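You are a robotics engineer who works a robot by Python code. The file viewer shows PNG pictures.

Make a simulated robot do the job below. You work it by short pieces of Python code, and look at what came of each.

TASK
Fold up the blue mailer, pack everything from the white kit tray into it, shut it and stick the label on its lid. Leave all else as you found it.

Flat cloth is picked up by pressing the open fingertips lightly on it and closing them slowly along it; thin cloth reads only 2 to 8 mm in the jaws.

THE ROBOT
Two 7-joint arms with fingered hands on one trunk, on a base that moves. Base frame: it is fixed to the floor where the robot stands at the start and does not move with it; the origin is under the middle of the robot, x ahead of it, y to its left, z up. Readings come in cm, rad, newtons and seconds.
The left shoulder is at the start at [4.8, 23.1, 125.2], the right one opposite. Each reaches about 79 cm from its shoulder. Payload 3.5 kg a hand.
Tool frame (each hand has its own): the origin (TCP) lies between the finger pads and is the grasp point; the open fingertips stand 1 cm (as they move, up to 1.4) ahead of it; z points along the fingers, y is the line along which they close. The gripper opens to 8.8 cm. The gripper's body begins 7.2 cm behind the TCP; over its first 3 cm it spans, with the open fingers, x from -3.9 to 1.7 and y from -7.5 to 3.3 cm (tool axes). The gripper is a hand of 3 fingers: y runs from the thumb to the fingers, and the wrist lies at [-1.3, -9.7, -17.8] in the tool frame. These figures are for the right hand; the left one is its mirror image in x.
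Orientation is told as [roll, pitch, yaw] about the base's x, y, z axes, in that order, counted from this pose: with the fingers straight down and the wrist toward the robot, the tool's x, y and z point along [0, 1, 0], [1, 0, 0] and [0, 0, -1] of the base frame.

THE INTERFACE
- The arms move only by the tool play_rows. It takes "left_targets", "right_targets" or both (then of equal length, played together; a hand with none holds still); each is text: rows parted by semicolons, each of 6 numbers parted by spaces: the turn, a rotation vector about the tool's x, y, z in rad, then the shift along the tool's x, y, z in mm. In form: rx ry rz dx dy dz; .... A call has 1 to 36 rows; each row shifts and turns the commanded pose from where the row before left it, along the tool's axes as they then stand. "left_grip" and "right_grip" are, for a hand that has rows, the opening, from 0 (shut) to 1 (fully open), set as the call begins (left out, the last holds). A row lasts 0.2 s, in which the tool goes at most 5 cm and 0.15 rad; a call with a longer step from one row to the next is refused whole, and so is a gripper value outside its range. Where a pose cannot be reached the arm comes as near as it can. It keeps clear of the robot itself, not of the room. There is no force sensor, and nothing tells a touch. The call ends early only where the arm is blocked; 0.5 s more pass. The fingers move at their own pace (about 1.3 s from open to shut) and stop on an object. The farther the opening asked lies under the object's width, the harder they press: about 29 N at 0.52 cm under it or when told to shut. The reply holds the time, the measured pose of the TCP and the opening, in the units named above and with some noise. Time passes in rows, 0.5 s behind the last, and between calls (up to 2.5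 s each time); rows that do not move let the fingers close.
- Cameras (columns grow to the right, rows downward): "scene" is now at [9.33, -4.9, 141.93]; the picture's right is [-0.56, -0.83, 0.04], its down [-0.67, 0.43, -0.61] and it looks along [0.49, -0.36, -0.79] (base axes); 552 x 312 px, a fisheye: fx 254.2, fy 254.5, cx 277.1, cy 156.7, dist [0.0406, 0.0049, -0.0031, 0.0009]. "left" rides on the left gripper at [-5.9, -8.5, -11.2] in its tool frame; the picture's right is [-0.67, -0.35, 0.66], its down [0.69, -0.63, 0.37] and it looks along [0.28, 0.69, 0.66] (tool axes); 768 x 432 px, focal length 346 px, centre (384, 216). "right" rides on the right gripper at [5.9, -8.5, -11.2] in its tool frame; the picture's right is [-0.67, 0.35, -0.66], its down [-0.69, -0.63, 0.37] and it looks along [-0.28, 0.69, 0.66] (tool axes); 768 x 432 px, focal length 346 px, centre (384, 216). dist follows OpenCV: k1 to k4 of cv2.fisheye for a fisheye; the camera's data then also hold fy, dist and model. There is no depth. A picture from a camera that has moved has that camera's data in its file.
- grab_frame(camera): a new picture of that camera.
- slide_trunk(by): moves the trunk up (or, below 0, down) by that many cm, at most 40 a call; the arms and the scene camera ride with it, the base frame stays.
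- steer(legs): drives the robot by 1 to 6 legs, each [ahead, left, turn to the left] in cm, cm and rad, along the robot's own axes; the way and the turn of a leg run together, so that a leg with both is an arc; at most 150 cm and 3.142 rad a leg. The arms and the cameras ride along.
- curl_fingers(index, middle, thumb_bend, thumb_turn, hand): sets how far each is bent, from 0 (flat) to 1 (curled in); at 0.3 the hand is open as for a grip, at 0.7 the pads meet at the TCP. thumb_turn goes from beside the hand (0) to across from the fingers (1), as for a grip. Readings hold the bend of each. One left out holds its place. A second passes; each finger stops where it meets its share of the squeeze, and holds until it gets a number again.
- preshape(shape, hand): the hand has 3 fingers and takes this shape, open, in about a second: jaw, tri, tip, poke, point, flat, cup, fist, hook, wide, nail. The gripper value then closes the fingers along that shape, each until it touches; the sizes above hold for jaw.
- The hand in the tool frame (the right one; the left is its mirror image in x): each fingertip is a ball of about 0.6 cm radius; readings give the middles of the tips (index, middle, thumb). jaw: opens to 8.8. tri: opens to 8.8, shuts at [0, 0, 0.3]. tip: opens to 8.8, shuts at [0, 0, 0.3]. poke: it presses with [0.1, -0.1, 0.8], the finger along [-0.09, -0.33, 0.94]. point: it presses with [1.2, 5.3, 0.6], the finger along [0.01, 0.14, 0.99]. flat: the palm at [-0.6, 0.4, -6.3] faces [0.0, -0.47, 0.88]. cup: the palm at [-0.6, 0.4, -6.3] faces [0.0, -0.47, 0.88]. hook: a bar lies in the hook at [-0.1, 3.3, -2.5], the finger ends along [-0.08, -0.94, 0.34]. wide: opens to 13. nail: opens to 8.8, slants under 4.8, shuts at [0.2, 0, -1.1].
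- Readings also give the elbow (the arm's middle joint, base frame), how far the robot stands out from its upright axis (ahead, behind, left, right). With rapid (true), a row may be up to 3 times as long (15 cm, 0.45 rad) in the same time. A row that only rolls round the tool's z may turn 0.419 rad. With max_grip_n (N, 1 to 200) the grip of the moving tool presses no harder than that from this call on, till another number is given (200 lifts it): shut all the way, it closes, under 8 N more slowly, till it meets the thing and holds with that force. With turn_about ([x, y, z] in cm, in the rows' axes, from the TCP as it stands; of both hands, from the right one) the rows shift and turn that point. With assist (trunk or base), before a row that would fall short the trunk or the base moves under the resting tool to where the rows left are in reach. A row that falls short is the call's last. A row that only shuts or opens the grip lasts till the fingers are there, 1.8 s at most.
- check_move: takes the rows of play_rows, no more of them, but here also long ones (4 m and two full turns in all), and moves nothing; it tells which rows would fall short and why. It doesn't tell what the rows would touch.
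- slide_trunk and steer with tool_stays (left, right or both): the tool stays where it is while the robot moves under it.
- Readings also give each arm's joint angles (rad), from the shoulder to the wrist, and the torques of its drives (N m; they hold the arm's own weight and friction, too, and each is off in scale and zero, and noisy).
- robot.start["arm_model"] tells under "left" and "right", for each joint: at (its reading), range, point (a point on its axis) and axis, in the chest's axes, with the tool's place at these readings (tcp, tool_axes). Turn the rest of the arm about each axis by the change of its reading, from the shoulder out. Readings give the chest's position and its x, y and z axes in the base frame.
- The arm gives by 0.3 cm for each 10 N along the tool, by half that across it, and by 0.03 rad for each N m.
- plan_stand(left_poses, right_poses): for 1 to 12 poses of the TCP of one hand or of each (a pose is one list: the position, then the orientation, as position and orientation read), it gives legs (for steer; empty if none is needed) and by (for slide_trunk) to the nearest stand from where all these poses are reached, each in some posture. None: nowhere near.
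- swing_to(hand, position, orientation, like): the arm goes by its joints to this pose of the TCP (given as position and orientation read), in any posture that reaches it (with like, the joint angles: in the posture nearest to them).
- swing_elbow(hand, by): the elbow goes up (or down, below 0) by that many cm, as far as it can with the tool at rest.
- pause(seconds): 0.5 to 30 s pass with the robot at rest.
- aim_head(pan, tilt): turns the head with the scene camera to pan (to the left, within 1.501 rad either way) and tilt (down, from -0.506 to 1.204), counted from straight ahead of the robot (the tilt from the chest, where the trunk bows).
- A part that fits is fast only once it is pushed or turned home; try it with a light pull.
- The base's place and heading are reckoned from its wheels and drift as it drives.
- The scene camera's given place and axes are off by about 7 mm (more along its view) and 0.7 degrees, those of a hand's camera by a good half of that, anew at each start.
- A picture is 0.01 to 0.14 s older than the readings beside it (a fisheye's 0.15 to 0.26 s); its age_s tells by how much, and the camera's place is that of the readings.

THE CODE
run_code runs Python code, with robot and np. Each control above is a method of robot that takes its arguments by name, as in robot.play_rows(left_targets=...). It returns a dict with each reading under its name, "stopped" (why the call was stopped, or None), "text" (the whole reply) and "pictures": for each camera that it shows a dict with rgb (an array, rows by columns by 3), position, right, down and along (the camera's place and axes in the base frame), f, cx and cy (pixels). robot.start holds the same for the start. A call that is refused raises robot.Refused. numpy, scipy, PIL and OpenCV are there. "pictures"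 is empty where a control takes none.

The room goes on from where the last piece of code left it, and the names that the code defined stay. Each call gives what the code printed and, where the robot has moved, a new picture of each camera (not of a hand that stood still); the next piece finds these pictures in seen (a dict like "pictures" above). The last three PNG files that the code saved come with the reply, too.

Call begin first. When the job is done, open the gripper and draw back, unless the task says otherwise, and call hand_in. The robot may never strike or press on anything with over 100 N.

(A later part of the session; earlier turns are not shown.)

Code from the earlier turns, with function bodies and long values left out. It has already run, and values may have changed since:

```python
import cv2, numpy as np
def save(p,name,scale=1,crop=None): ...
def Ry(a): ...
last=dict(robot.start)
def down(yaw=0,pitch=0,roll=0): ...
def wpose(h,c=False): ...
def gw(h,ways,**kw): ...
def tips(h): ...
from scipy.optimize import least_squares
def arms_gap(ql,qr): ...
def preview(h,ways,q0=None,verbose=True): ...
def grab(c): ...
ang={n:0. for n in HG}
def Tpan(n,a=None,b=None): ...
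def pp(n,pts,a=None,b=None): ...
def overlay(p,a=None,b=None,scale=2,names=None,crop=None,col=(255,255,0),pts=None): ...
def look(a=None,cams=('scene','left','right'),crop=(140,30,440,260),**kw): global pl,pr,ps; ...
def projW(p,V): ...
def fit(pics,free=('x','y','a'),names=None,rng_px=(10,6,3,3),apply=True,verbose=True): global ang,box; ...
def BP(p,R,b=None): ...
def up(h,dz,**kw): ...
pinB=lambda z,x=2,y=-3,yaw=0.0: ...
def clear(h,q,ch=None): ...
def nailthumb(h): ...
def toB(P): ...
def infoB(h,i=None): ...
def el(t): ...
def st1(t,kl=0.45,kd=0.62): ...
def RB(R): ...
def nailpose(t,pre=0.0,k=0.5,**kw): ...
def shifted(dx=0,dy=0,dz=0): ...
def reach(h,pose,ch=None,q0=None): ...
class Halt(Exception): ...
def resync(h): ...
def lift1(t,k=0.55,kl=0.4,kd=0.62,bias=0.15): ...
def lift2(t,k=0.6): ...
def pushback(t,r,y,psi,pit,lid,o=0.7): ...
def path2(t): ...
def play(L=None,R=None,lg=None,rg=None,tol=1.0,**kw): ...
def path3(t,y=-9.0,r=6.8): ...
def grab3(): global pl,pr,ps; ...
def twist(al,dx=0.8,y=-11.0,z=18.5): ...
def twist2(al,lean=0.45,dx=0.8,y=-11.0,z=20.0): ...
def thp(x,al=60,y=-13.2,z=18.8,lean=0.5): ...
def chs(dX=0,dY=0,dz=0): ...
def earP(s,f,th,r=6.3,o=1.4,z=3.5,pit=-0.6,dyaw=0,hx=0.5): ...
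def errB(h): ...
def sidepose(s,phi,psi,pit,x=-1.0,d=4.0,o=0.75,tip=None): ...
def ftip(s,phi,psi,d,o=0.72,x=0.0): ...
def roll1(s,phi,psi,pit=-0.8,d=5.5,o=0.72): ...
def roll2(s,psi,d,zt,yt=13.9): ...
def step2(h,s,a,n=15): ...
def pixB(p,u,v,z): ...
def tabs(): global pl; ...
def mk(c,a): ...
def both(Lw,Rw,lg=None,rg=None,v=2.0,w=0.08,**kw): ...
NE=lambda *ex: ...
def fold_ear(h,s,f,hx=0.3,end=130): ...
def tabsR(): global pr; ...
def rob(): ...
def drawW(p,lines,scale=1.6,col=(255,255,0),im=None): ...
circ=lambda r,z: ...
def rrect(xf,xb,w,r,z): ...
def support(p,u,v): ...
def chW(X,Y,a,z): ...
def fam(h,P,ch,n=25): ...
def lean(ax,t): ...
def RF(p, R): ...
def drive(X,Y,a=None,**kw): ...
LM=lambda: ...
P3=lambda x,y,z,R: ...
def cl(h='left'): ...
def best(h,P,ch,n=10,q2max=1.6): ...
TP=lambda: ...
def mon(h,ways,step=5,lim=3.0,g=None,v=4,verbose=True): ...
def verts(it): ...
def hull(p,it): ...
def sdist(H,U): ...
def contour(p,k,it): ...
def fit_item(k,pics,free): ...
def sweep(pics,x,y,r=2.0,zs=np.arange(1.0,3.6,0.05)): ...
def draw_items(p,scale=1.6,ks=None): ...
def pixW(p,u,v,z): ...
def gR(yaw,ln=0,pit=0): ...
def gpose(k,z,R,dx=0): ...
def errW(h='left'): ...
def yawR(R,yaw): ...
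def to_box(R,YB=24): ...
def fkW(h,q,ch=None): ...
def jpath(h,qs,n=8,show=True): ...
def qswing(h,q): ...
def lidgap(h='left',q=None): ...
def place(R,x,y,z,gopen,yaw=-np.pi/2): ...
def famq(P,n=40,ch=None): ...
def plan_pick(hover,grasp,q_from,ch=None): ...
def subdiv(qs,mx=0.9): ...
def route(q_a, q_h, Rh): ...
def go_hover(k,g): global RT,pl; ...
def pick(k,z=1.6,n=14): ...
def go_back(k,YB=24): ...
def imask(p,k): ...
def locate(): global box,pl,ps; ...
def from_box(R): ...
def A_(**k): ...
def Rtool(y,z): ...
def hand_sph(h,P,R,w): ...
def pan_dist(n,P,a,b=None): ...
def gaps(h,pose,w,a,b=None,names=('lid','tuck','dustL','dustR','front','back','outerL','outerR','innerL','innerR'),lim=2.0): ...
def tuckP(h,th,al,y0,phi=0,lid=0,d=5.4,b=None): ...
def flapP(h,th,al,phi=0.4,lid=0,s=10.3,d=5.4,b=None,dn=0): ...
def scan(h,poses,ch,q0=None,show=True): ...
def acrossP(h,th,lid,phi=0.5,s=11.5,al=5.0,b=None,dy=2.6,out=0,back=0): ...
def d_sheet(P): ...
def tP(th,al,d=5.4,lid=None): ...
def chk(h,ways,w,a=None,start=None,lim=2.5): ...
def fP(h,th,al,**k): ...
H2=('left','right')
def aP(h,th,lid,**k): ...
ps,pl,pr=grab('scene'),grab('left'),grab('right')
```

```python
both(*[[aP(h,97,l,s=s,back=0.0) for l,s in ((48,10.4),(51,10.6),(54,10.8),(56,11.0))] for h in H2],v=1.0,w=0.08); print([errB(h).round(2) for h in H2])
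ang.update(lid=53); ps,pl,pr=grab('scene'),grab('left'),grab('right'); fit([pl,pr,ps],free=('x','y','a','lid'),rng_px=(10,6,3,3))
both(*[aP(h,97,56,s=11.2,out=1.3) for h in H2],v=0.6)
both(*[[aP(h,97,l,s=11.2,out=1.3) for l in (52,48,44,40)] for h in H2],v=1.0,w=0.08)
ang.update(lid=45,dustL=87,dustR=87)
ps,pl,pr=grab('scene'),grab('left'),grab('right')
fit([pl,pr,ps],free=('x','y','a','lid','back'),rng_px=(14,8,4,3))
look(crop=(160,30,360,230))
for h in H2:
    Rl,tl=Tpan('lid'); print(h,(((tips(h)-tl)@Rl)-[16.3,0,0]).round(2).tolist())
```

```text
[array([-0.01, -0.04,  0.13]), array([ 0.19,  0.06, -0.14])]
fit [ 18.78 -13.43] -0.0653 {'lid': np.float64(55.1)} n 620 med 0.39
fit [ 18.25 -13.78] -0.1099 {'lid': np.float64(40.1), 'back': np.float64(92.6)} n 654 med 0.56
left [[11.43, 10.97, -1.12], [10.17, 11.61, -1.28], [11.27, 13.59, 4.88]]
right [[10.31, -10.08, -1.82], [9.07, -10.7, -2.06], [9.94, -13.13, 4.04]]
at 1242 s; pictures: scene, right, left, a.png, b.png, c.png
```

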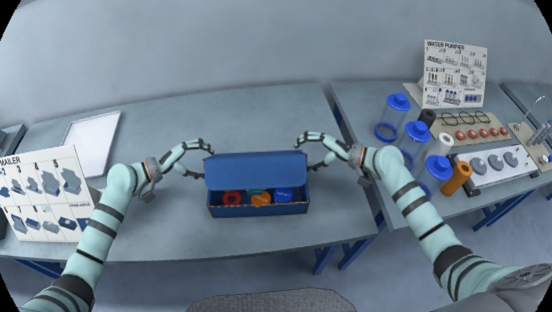

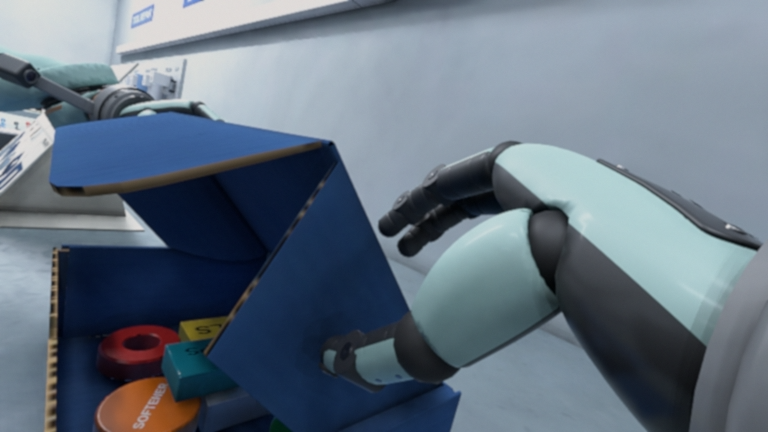

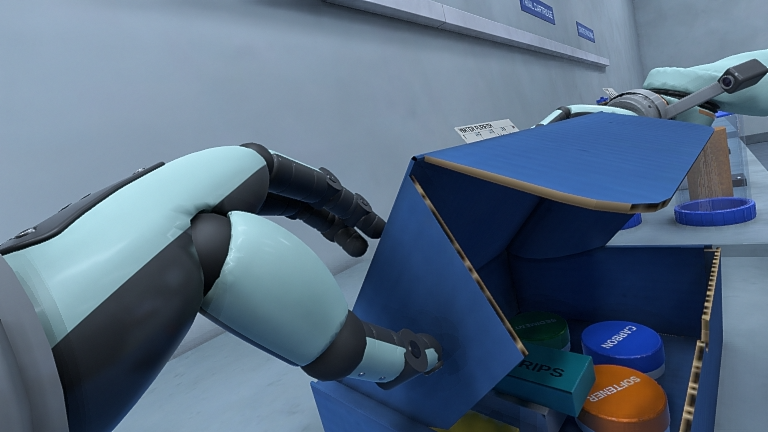

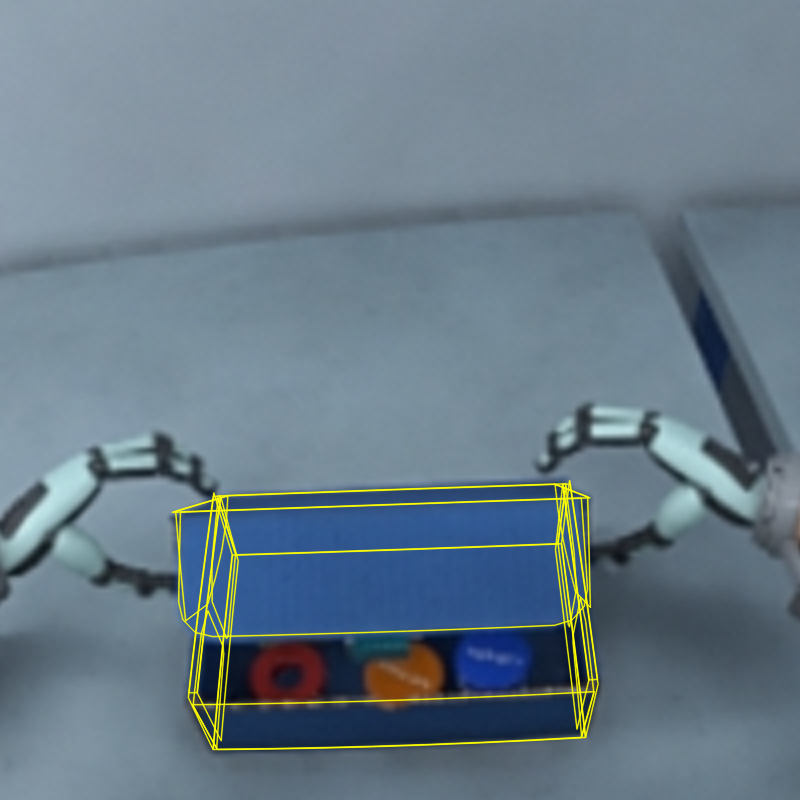

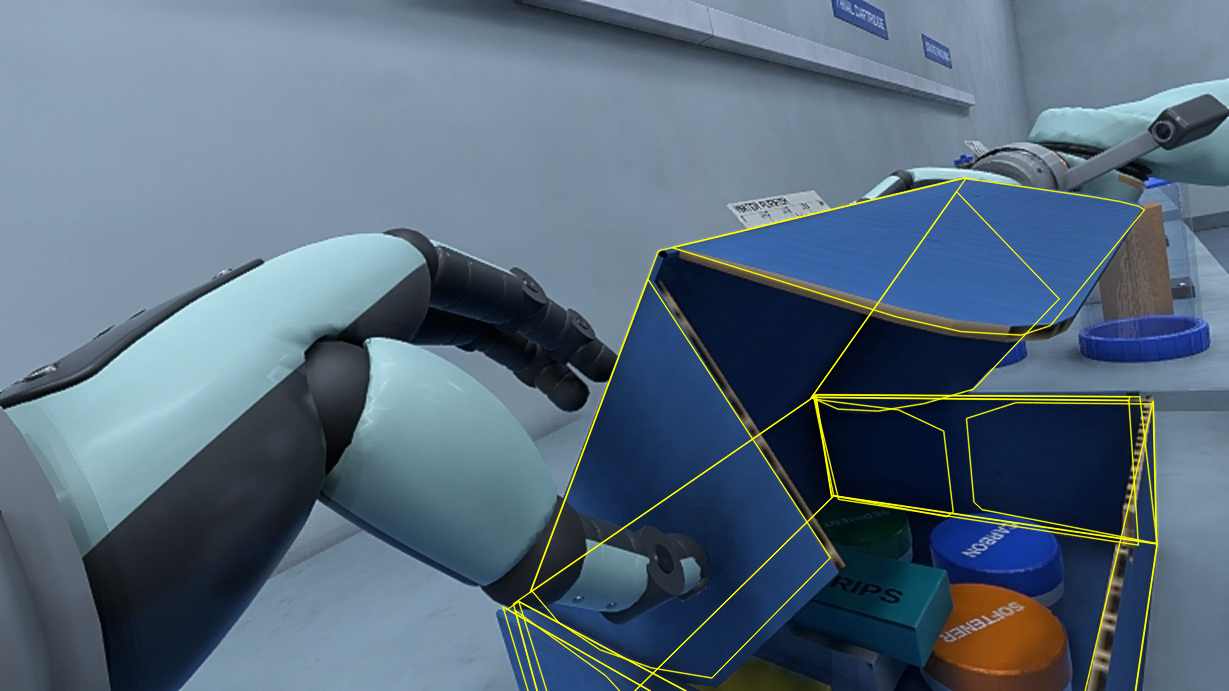

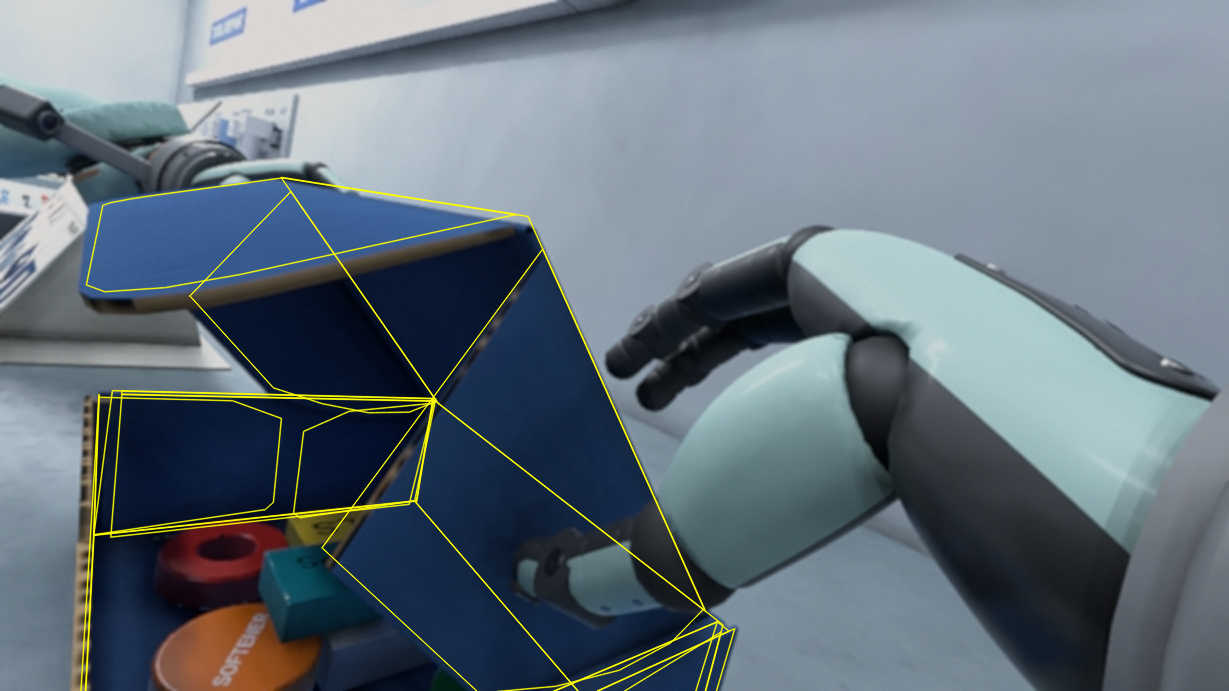

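```python
both(*[[aP(h,97,38,s=11.2,out=4.5),(aP(h,97,30,s=13,out=6.0)[0]+[0,0,3],aP(h,97,25)[1])] for h in H2],v=2,w=0.1)
ps,pl,pr=grab('scene'),grab('left'),grab('right')
fit([pl,pr,ps],free=('x','y','a','lid','back','tuck','front'),rng_px=(8,5,3,3))
look(crop=(160,70,360,250),cams=('scene',))
def lidF(lid): return Tpan('lid',A_(lid=lid))
def tk(th,lid,y0=-1.5,a=4.3,dl=(-5.43,-5.12),out=0,yaw=0):
    t=np.radians(th); Rl,tl=lidF(lid); T=np.array([32.79+a*np.cos(t)+(0.8+out)*np.sin(t),y0,a*np.sin(t)-(0.8+out)*np.cos(t)])
    y=np.array([dl[0],0,dl[1]]); sep=np.linalg.norm(y); y/=sep; z=np.array([y[2],0,-y[0]]); R=Rtool(y,z)
    R=R@Ry(yaw); P=T-R@np.array([0,-sep/2,0.25]); return Rl@P+tl,Rl@R
WT=np.hypot(5.43,5.12)-1.15
def stopP(dx=0,z=6.6,y=1.0,ln=0.08): return BP([9.75+dx,y,z],Ry(ln)@down(-np.pi/2))
for X in(-30,-25):
    ch=chW(X,-11,-0.1,125); print(X)
    scan('left',[stopP(z=22),stopP()],ch,np.array([0.9,0.8,-0.6,1.0,2.0,-1.2,0.3]))
    scan('right',[tk(72,41,out=2),tk(108,41),tk(108,58),tk(108,70)],ch)
for th,l in((72,41),(90,41),(108,41),(108,58),(108,66),(108,70)): print(th,l,gaps('right',tk(th,l),WT,A_(lid=l,tuck=th)),toB(pp('tuck',[39.98,0],A_(lid=l,tuck=th))).round(2))
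print(gaps('left',stopP(),8.8,ang,lim=3))
```

```text
fit [ 18.23 -13.67] -0.0828 {'lid': np.float64(41.8), 'back': np.float64(91.6), 'tuck': np.float64(69.4), 'front': np.float64(88.3)} n 687 med 0.4
-30
   e0.0 m0.61 [ 1.29  0.25 -0.49  0.64  1.92 -1.79 -0.54] {'sheet': 24.1, 'table': 26.8, 'jars': 40.0} elb [ 6.  8. 38.]
   e2.3 m0.02 [ 1.29  0.04 -0.34  0.05  1.63 -1.44 -1.14] {'sheet': 28.1, 'table': 11.6, 'jars': 39.3} elb [ 4.  3. 37.]
   e0.0 m0.63 [ 1.29  0.52 -1.22  1.89  1.39 -1.96  2.18] {'sheet': 40.5, 'table': 25.6, 'jars': 17.3} elb [ -0. -44.  39.]
   e0.0 m0.76 [ 1.19  0.48 -1.22  1.76  1.23 -1.85  2.04] {'sheet': 39.5, 'table': 21.5, 'jars': 15.2} elb [ -1. -43.  36.]
   e0.0 m0.62 [ 0.81  0.37 -1.12  1.89  0.62 -1.95  1.98] {'sheet': 39.5, 'table': 18.4, 'jars': 11.7} elb [ -7. -42.  25.]
   e0.0 m0.65 [ 0.56  0.29 -1.1   1.86  0.08 -1.75  1.82] {'sheet': 39.2, 'table': 14.8, 'jars': 15.7} elb [-14. -41.  20.]
-25
   e0.0 m0.83 [ 1.16  0.43 -0.71  1.11  2.03 -1.67 -0.32] {'sheet': 16.1, 'table': 26.8, 'jars': 40.0} elb [10. 14. 35.]
   e0.0 m0.63 [ 1.02  0.23 -0.68  0.73  1.81 -1.46 -0.76] {'sheet': 19.5, 'table': 11.4, 'jars': 38.8} elb [ 7. 10. 30.]
   e0.0 m0.22 [ 0.49 -0.18 -0.53  2.03  0.79 -2.64  1.61] {'sheet': 40.5, 'table': 15.5, 'jars': 24.5} elb [-10. -28.  19.]
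   e0.0 m0.53 [ 0.77  0.25 -0.84  1.93  1.09 -2.33  1.96] {'sheet': 39.5, 'table': 17.9, 'jars': 11.8} elb [ -3. -40.  24.]
   e0.0 m0.47 [ 0.53  0.26 -1.    2.04  0.43 -2.06  1.8 ] {'sheet': 39.5, 'table': 15.2, 'jars': 13.3} elb [ -9. -40.  19.]
   e0.0 m0.52 [ 0.37  0.26 -1.09  1.99 -0.06 -1.78  1.73] {'sheet': 39.2, 'table': 14.8, 'jars': 16.4} elb [-14. -41.  17.]
72 41 {'lid': (0.5, 0), 'tuck': (0.1, 24)} [-9.46  0.   17.18]
90 41 {'lid': (0.0, 0), 'tuck': (0.1, 24)} [-8.21  0.   15.31]
108 41 {'lid': (-0.0, 0), 'tuck': (0.1, 24)} [-6.45  0.   13.91]
108 58 {'lid': (-0.0, 0), 'tuck': (0.1, 24)} [-7.52  0.    9.36]
108 66 {'lid': (-0.0, 0), 'tuck': (0.1, 24), 'front': (1.5, 24)} [-7.55 -0.    7.15]
108 70 {'lid': (-0.0, 0), 'tuck': (0.1, 24), 'front': (0.4, 24)} [-7.45 -0.    6.05]
{'lid': (0.3, 2), 'dustL': (2.5, 39), 'back': (0.2, 0)}
at 1244 s; pictures: scene, right, left, a.png
```

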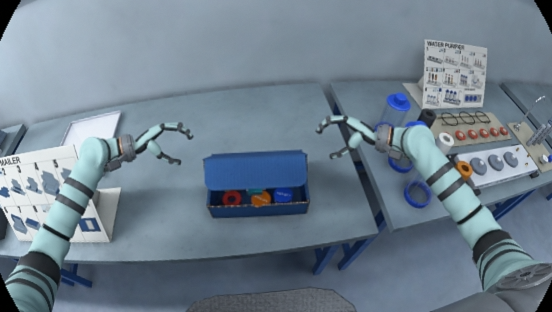

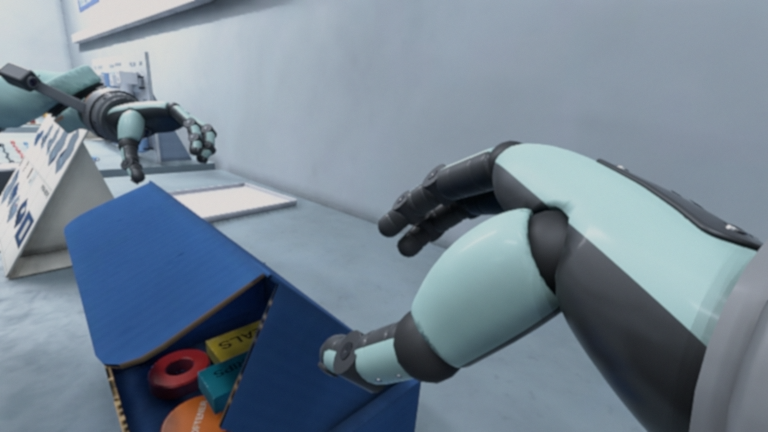

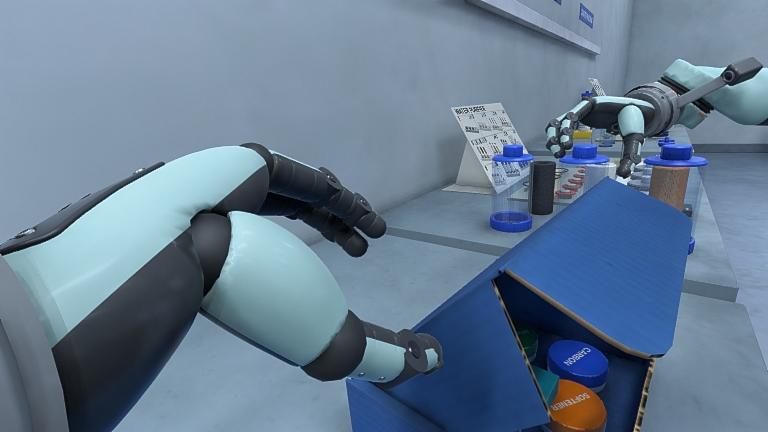

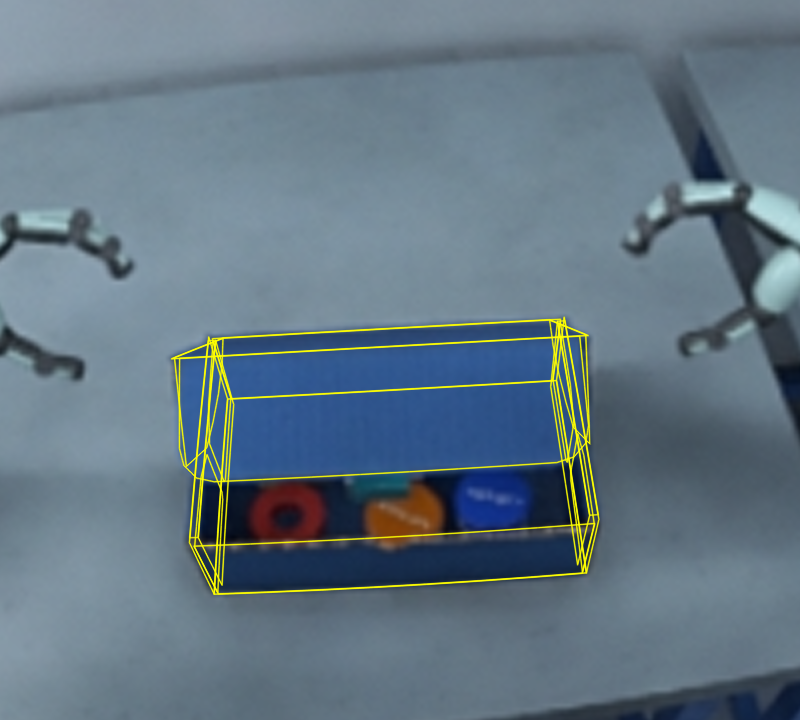

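```python
WL=[BP([2,15,26],Rtool([0.2,-0.8,0.55],[0,-0.55,-0.8])),stopP(dx=-4.5,z=25,y=6)]
WRr=[BP([-3,-16,27],Rtool([0.8,0.3,0.5],[0.15,0.6,-0.75])),BP([-8,-6,26],down(0,-0.05))]
chk('left',WL,5.3); chk('right',WRr,5.3); preview('left',WL); preview('right',WRr)
mon('left',WL,step=9,v=3,g=0.9); mon('right',WRr,step=9,v=3,g=0.72)
print('gap',arms_gap(last['left_joint angles'],last['right_joint angles']).round(1))
drive(-26,-10.6,-0.075)
ps,pl,pr=grab('scene'),grab('left'),grab('right')
fit([pl,pr,ps],free=('x','y','a','lid','back','tuck','front'),rng_px=(8,5,3,3))
look(crop=(160,90,360,270)); cl('left'); cl('right')
```

```text
left gaps {}
right gaps {}
left preview {'sheet': 5.0, 'table': 22.2, 'jars': 45.9, 'wall': 38.0} gap 23.1 ikerr 0.01 margin 0.46 q [ 1.22  0.48 -0.76  1.04  2.17 -1.73 -0.4 ]
right preview {'sheet': 46.9, 'table': 23.9, 'jars': 8.7, 'wall': 53.7} gap 24.5 ikerr 0.01 margin 0.16 q [ 0.9   0.51 -0.82  2.23  1.52 -2.63  2.36]
  min sheet 5.5  clr {'sheet': 18.9, 'table': 30.0, 'jars': 45.9, 'wall': 38.2} elbow [ 4. 17. 39.] q [ 1.22  0.49 -0.75  1.06  2.16 -1.74 -0.38]
  min sheet 46.4  clr {'sheet': 46.4, 'table': 24.7, 'jars': 11.3, 'wall': 57.8} elbow [ -4. -45.  30.] q [ 0.91  0.51 -0.83  2.23  1.5  -2.62  2.37]
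gap 11.9
drive None [-25.864 -10.846  -0.072] dt 1.9
fit [ 18.64 -13.61] -0.0929 {'lid': np.float64(38.2), 'back': np.float64(95.2), 'tuck': np.float64(68.5), 'front': np.float64(86.3)} n 560 med 0.39
  clr {'sheet': 15.9, 'table': 29.7, 'jars': 44.9, 'wall': 33.1} elbow [ 9. 17. 39.] q [ 1.21  0.49 -0.75  1.06  2.16 -1.73 -0.38]
  clr {'sheet': 45.4, 'table': 24.4, 'jars': 9.8, 'wall': 53.1} elbow [ -0. -45.  30.] q [ 0.91  0.51 -0.83  2.23  1.51 -2.62  2.37]
at 1257 s; pictures: scene, right, left, a.png, b.png, c.png
```

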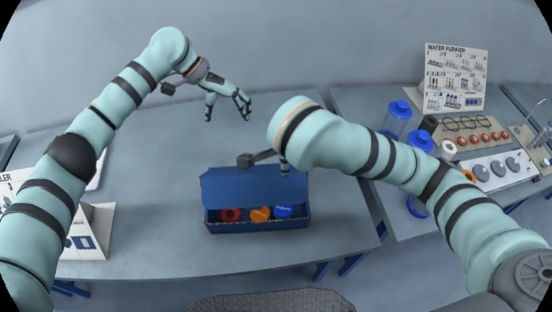

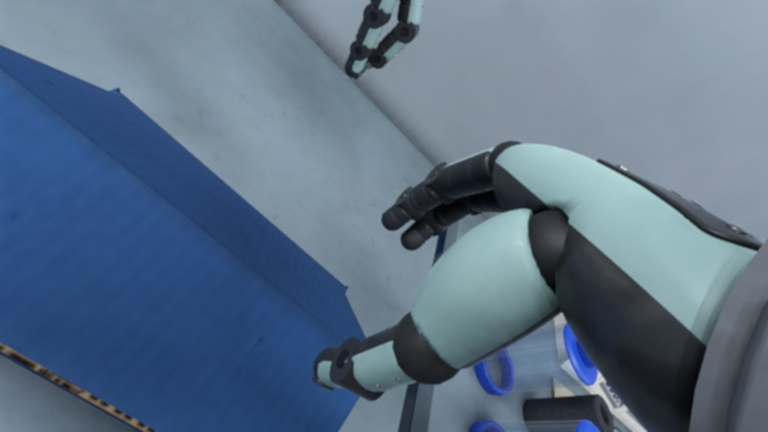

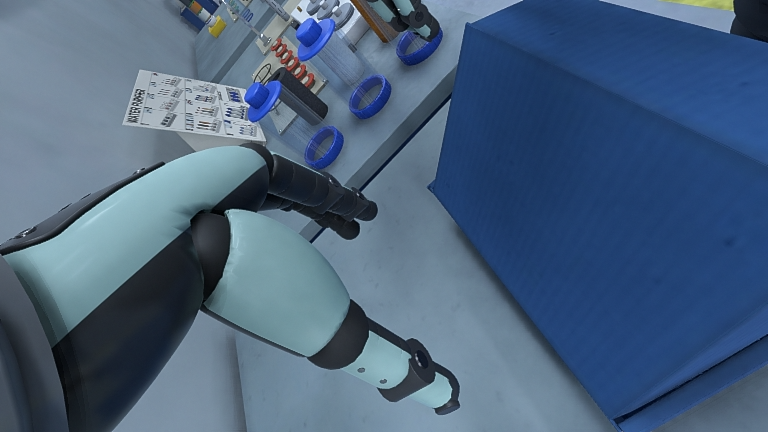

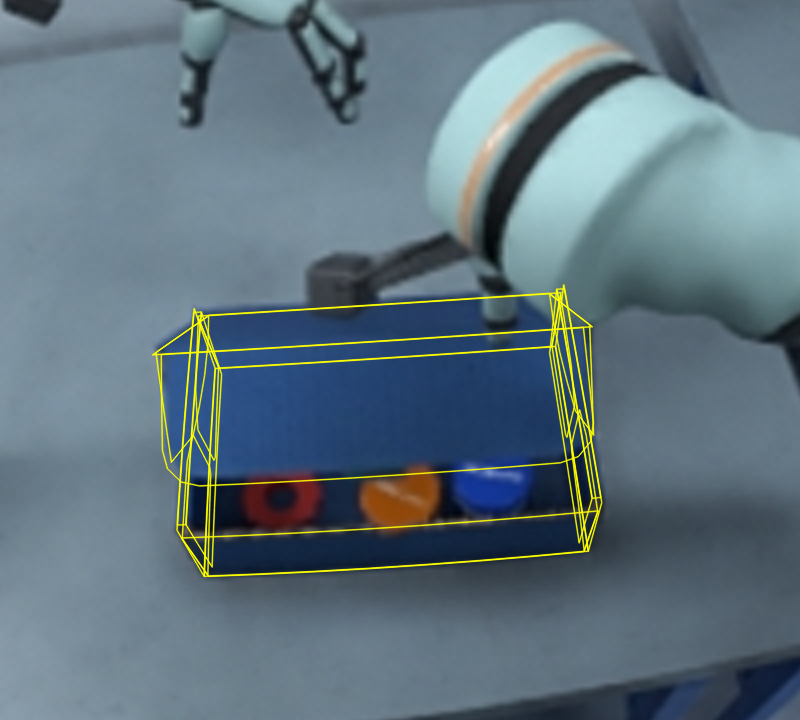

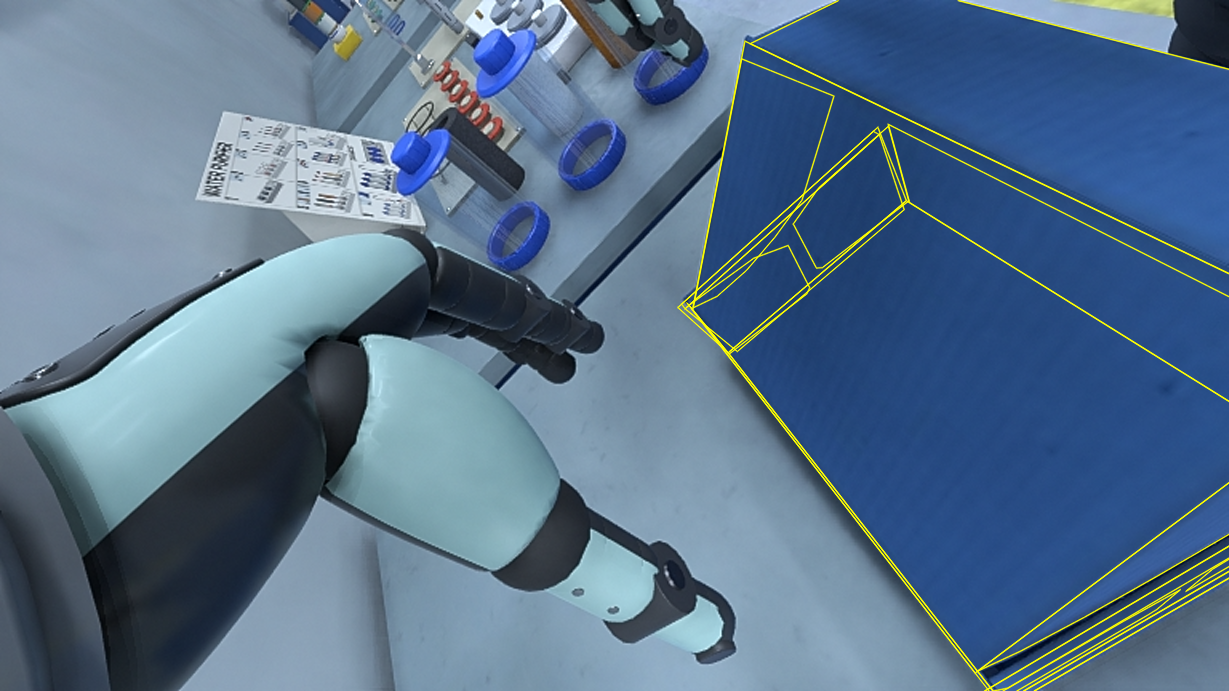

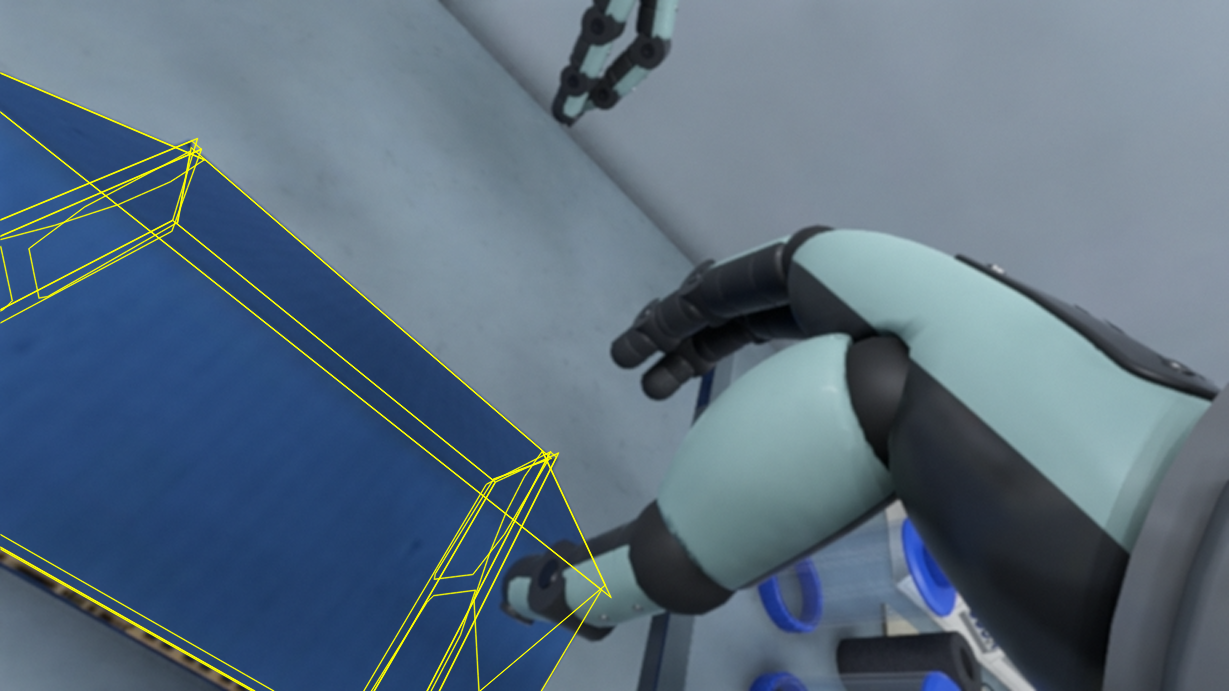

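```python
box=mk(np.array([18.5,-13.6]),-0.09); ang.update(back=93,lid=40.3,tuck=70,front=87)
def stopP(dx=0,z=6.5,y=1.0,ln=0.08): return BP([9.7+dx,y,z],Ry(ln)@down(-np.pi/2+0.04))
WL=[stopP(dx=2.0,z=18,y=2),stopP(dx=1.0,z=10),stopP(dx=0.7)]
chk('left',WL,8); preview('left',WL+[stopP()])
mon('left',WL,step=9,v=2.5); gw('left',[stopP()],v=0.4); print(errB('left').round(2),np.round([toB(t) for t in tips('left')],2).tolist())
WRr=[(tk(70,40,out=1.5)[0]+[0,0,3.0],tk(70,40)[1]),tk(70,40,out=1.0)]
chk('right',WRr,WT); preview('right',WRr+[tk(108,l) for l in (41,50,60,68)])
mon('right',WRr,step=6,v=2,g=0.72)
print('gap',arms_gap(last['left_joint angles'],last['right_joint angles']).round(1),last['right_gripper_width'])
look(crop=(160,90,360,270))
```

```text
left gaps {'lid': (1.3, 3, '14/15'), 'back': (1.2, 0, '14/15')}
left preview {'sheet': 17.3, 'table': 11.3, 'jars': 38.7, 'wall': 32.0} gap 10.5 ikerr 0.02 margin 0.32 q [ 1.1   0.15 -0.76  0.52  1.89 -1.37 -0.88]
  min sheet 18.5  clr {'sheet': 22.6, 'table': 11.5, 'jars': 38.8, 'wall': 34.0} elbow [ 6.  7. 33.] q [ 1.11  0.13 -0.74  0.48  1.88 -1.38 -0.9 ]
[-0.46 -0.1   0.04] [[8.94, -3.65, 6.2], [10.33, -3.47, 6.15], [9.02, 5.53, 6.3]]
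right gaps {'lid': (1.0, 0, '6/7'), 'tuck': (1.1, 24, '6/7')}
right preview {'sheet': 39.0, 'table': 15.1, 'jars': 9.7, 'wall': 51.0} gap 7.2 ikerr 0.02 margin 0.26 q [ 0.68  0.41 -1.35  1.99  0.29 -2.02  2.21]
  min sheet 40.0  clr {'sheet': 40.0, 'table': 24.3, 'jars': 11.9, 'wall': 53.1} elbow [  1. -42.  30.] q [ 0.96  0.42 -1.01  2.05  1.37 -2.38  2.3 ]
gap 7.8 6.14
at 1263 s; pictures: scene, right, left, a.png, b.png, c.png
```

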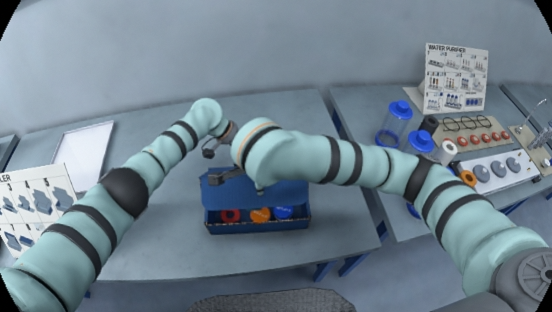

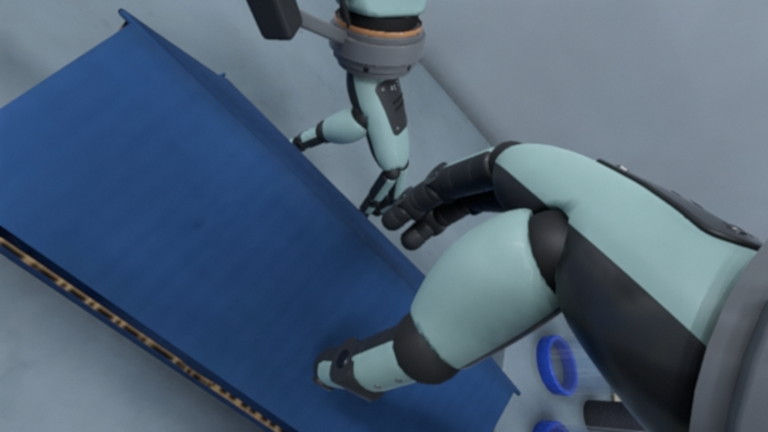

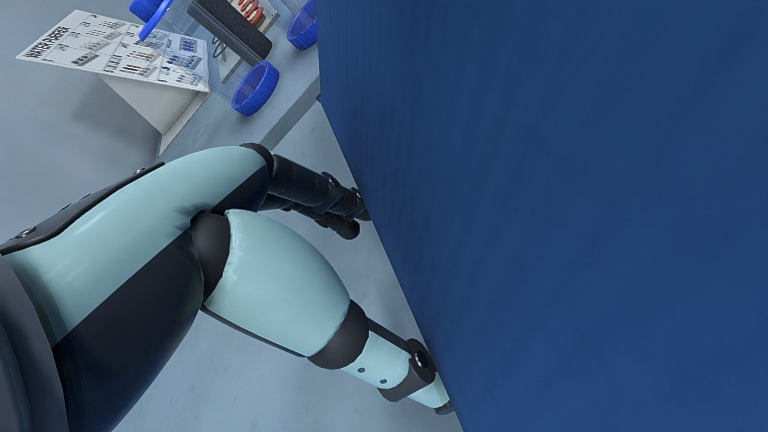

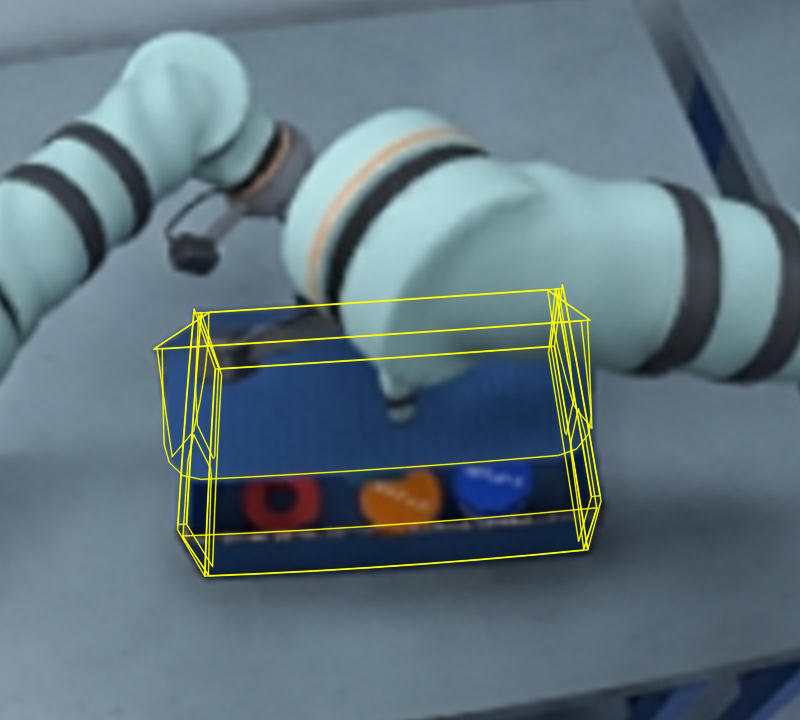

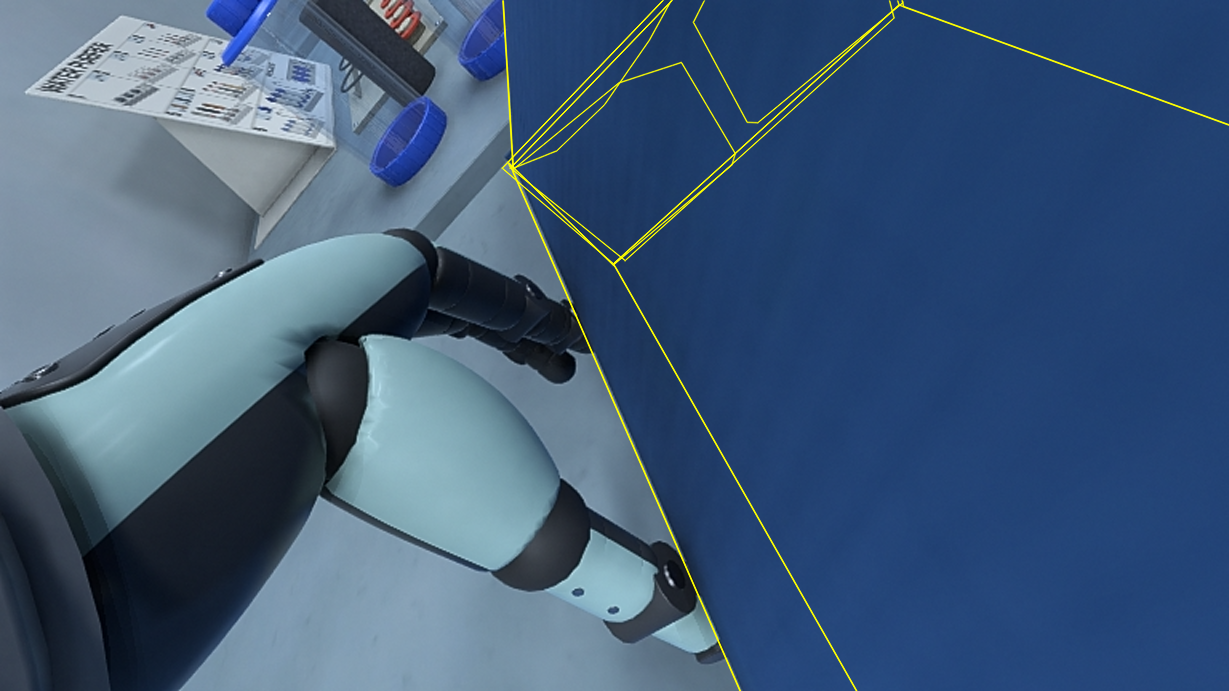

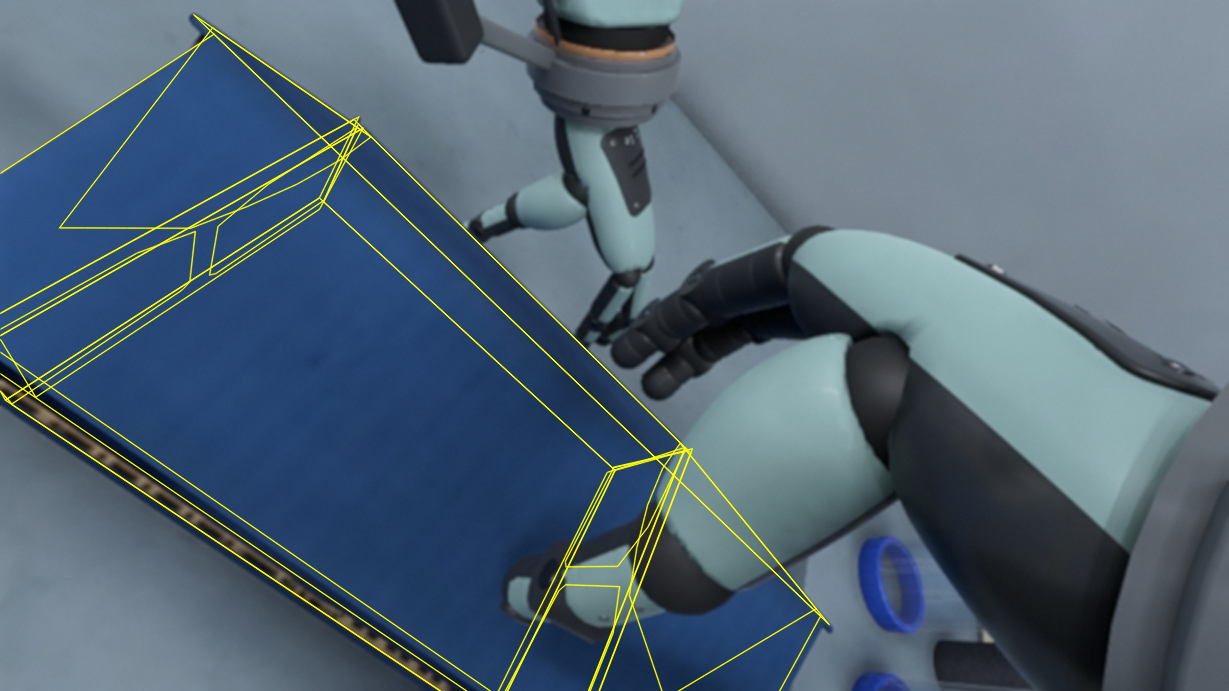

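```python
gw('right',[tk(t,l) for t,l in((72,40),(80,40.5),(88,41),(96,42),(104,43),(110,44))],v=0.8,max_grip_n=25); print(errB('right').round(2),last['right_gripper_width'],errB('left').round(2))
gw('right',[tk(110,l) for l in(47,50,53,56,59)],v=0.8); print(errB('right').round(2),last['right_gripper_width'],errB('left').round(2))
ang.update(lid=58,tuck=106)
look(crop=(160,90,360,270),cams=('scene','right'))
save(cv2.resize(ps['rgb'][150:250,185:330],None,fx=7,fy=7,interpolation=cv2.INTER_CUBIC),'b.png')
```

```text
[-0.5  -0.12  0.3 ] 6.42 [-0.48 -0.1   0.09]
[-0.42 -0.05  0.26] 6.16 [-0.46 -0.09  0.09]
at 1267 s; pictures: scene, right, a.png, c.png, b.png
```

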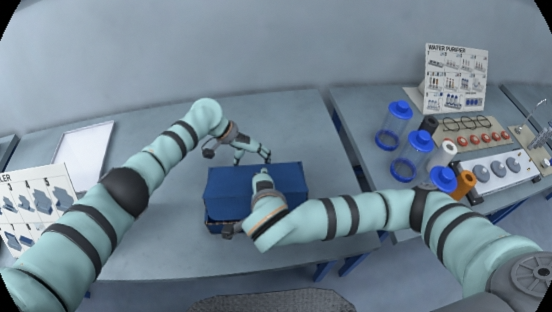

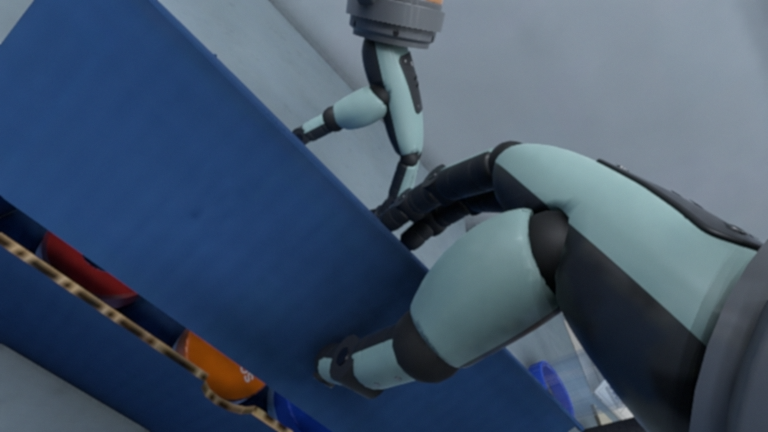

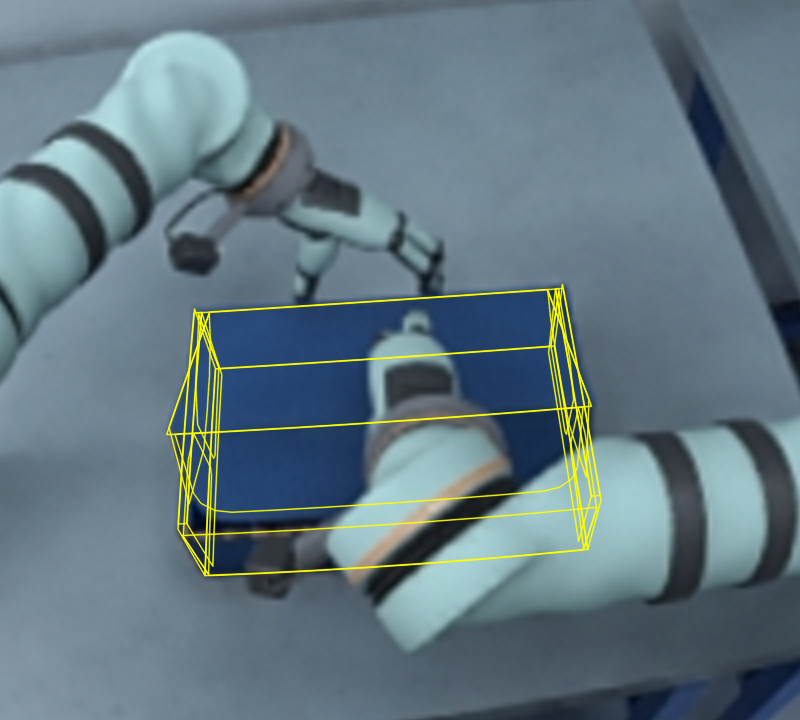

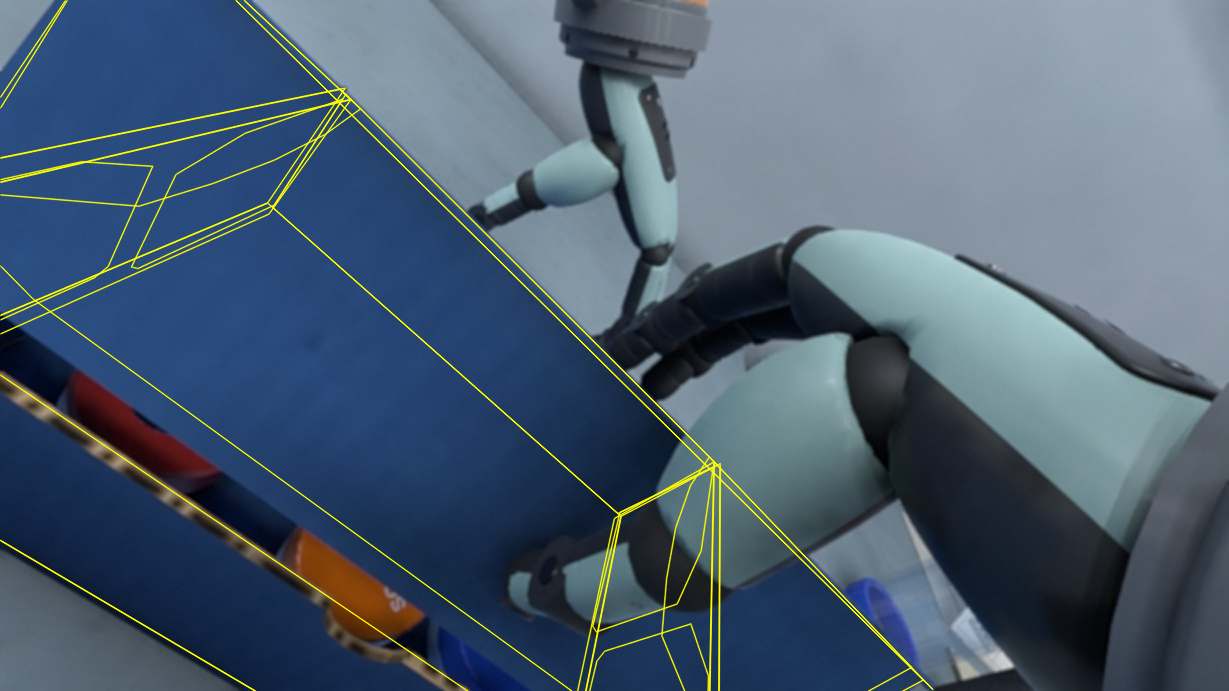

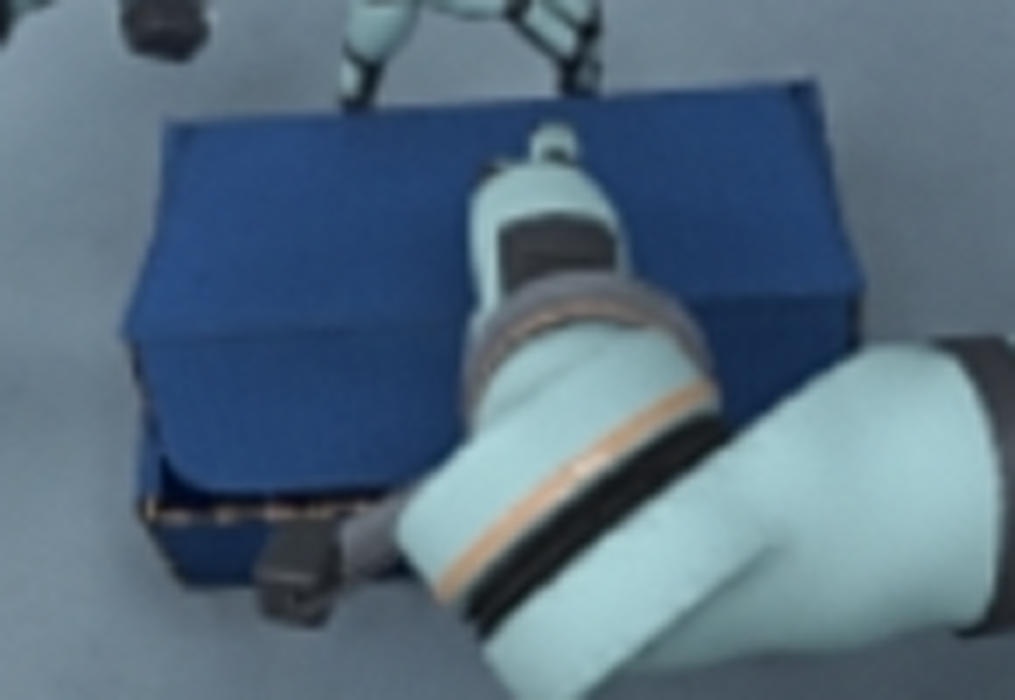

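```python
def edge_res(p,n,A,B,uv,a,b=None):
    q=projW(p,pp(n,[A,B],a,b)); t=q[1]-q[0]; t/=np.linalg.norm(t); return (np.array(uv,float)-q[0])@np.array([t[1],-t[0]])
hinge_px=[(157,0),(300,143),(380,222),(575,426)]; tip_px=[(0,197),(47,231),(135,293),(186,329),(267,384)]; wall_px=[(0,234),(100,301),(200,368)]
def res(x):
    a=A_(lid=x[0],tuck=x[1],front=x[2],back=x[3])
    return np.r_[edge_res(pr,'lid',[32.9,-3,-0.1],[32.9,6,-0.1],hinge_px,a),edge_res(pr,'tuck',[39.98,-3,-0.14],[39.98,6,-0.14],tip_px,a),edge_res(pr,'front',[-16.15,-3,0.14],[-16.15,6,0.14],wall_px,a),(x[3]-92.5)*1.0]
so=least_squares(res,[58,100,87,93]); print(so.x.round(1),so.fun.round(1))
a=A_(lid=so.x[0],tuck=so.x[1],front=so.x[2],back=so.x[3]); print('tip outer',toB(pp('tuck',[39.98,0,-0.14],a)).round(2),'wall inner top',toB(pp('front',[-16.15,0,0.14],a)).round(2))
Rl,tl=Tpan('tuck',a); print('tips on tuck',(((tips('right')-tl)@Rl)-[32.79,0,0]).round(2).tolist()); Rl,tl=Tpan('lid',a); print('tips on lid',(((tips('right')-tl)@Rl)-[16.3,0,0]).round(2).tolist())
save(overlay(pr,a,scale=1.6,names=['lid','tuck','front']),'c.png'); save(overlay(ps,a,scale=7,crop=(185,150,330,250),names=['lid','tuck','front']),'b.png')
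```

```text
[ 58.5 100.2  86.1  92.5] [-1.3 -0.9 -1.4  5.5 -0.1  0.6  0.4  0.4 -1.4  0.5 -0.  -0.6 -0. ]
tip outer [-8.74  0.    9.28] wall inner top [-8.86  0.    7.89]
tips on tuck [[0.56, -1.01, 5.7], [0.47, -2.44, 5.55], [4.63, -1.63, -0.57]]
tips on lid [[10.78, -1.01, -0.46], [10.94, -2.44, -0.52], [16.23, -1.63, 4.66]]
at 1267 s; pictures: c.png, b.png
```

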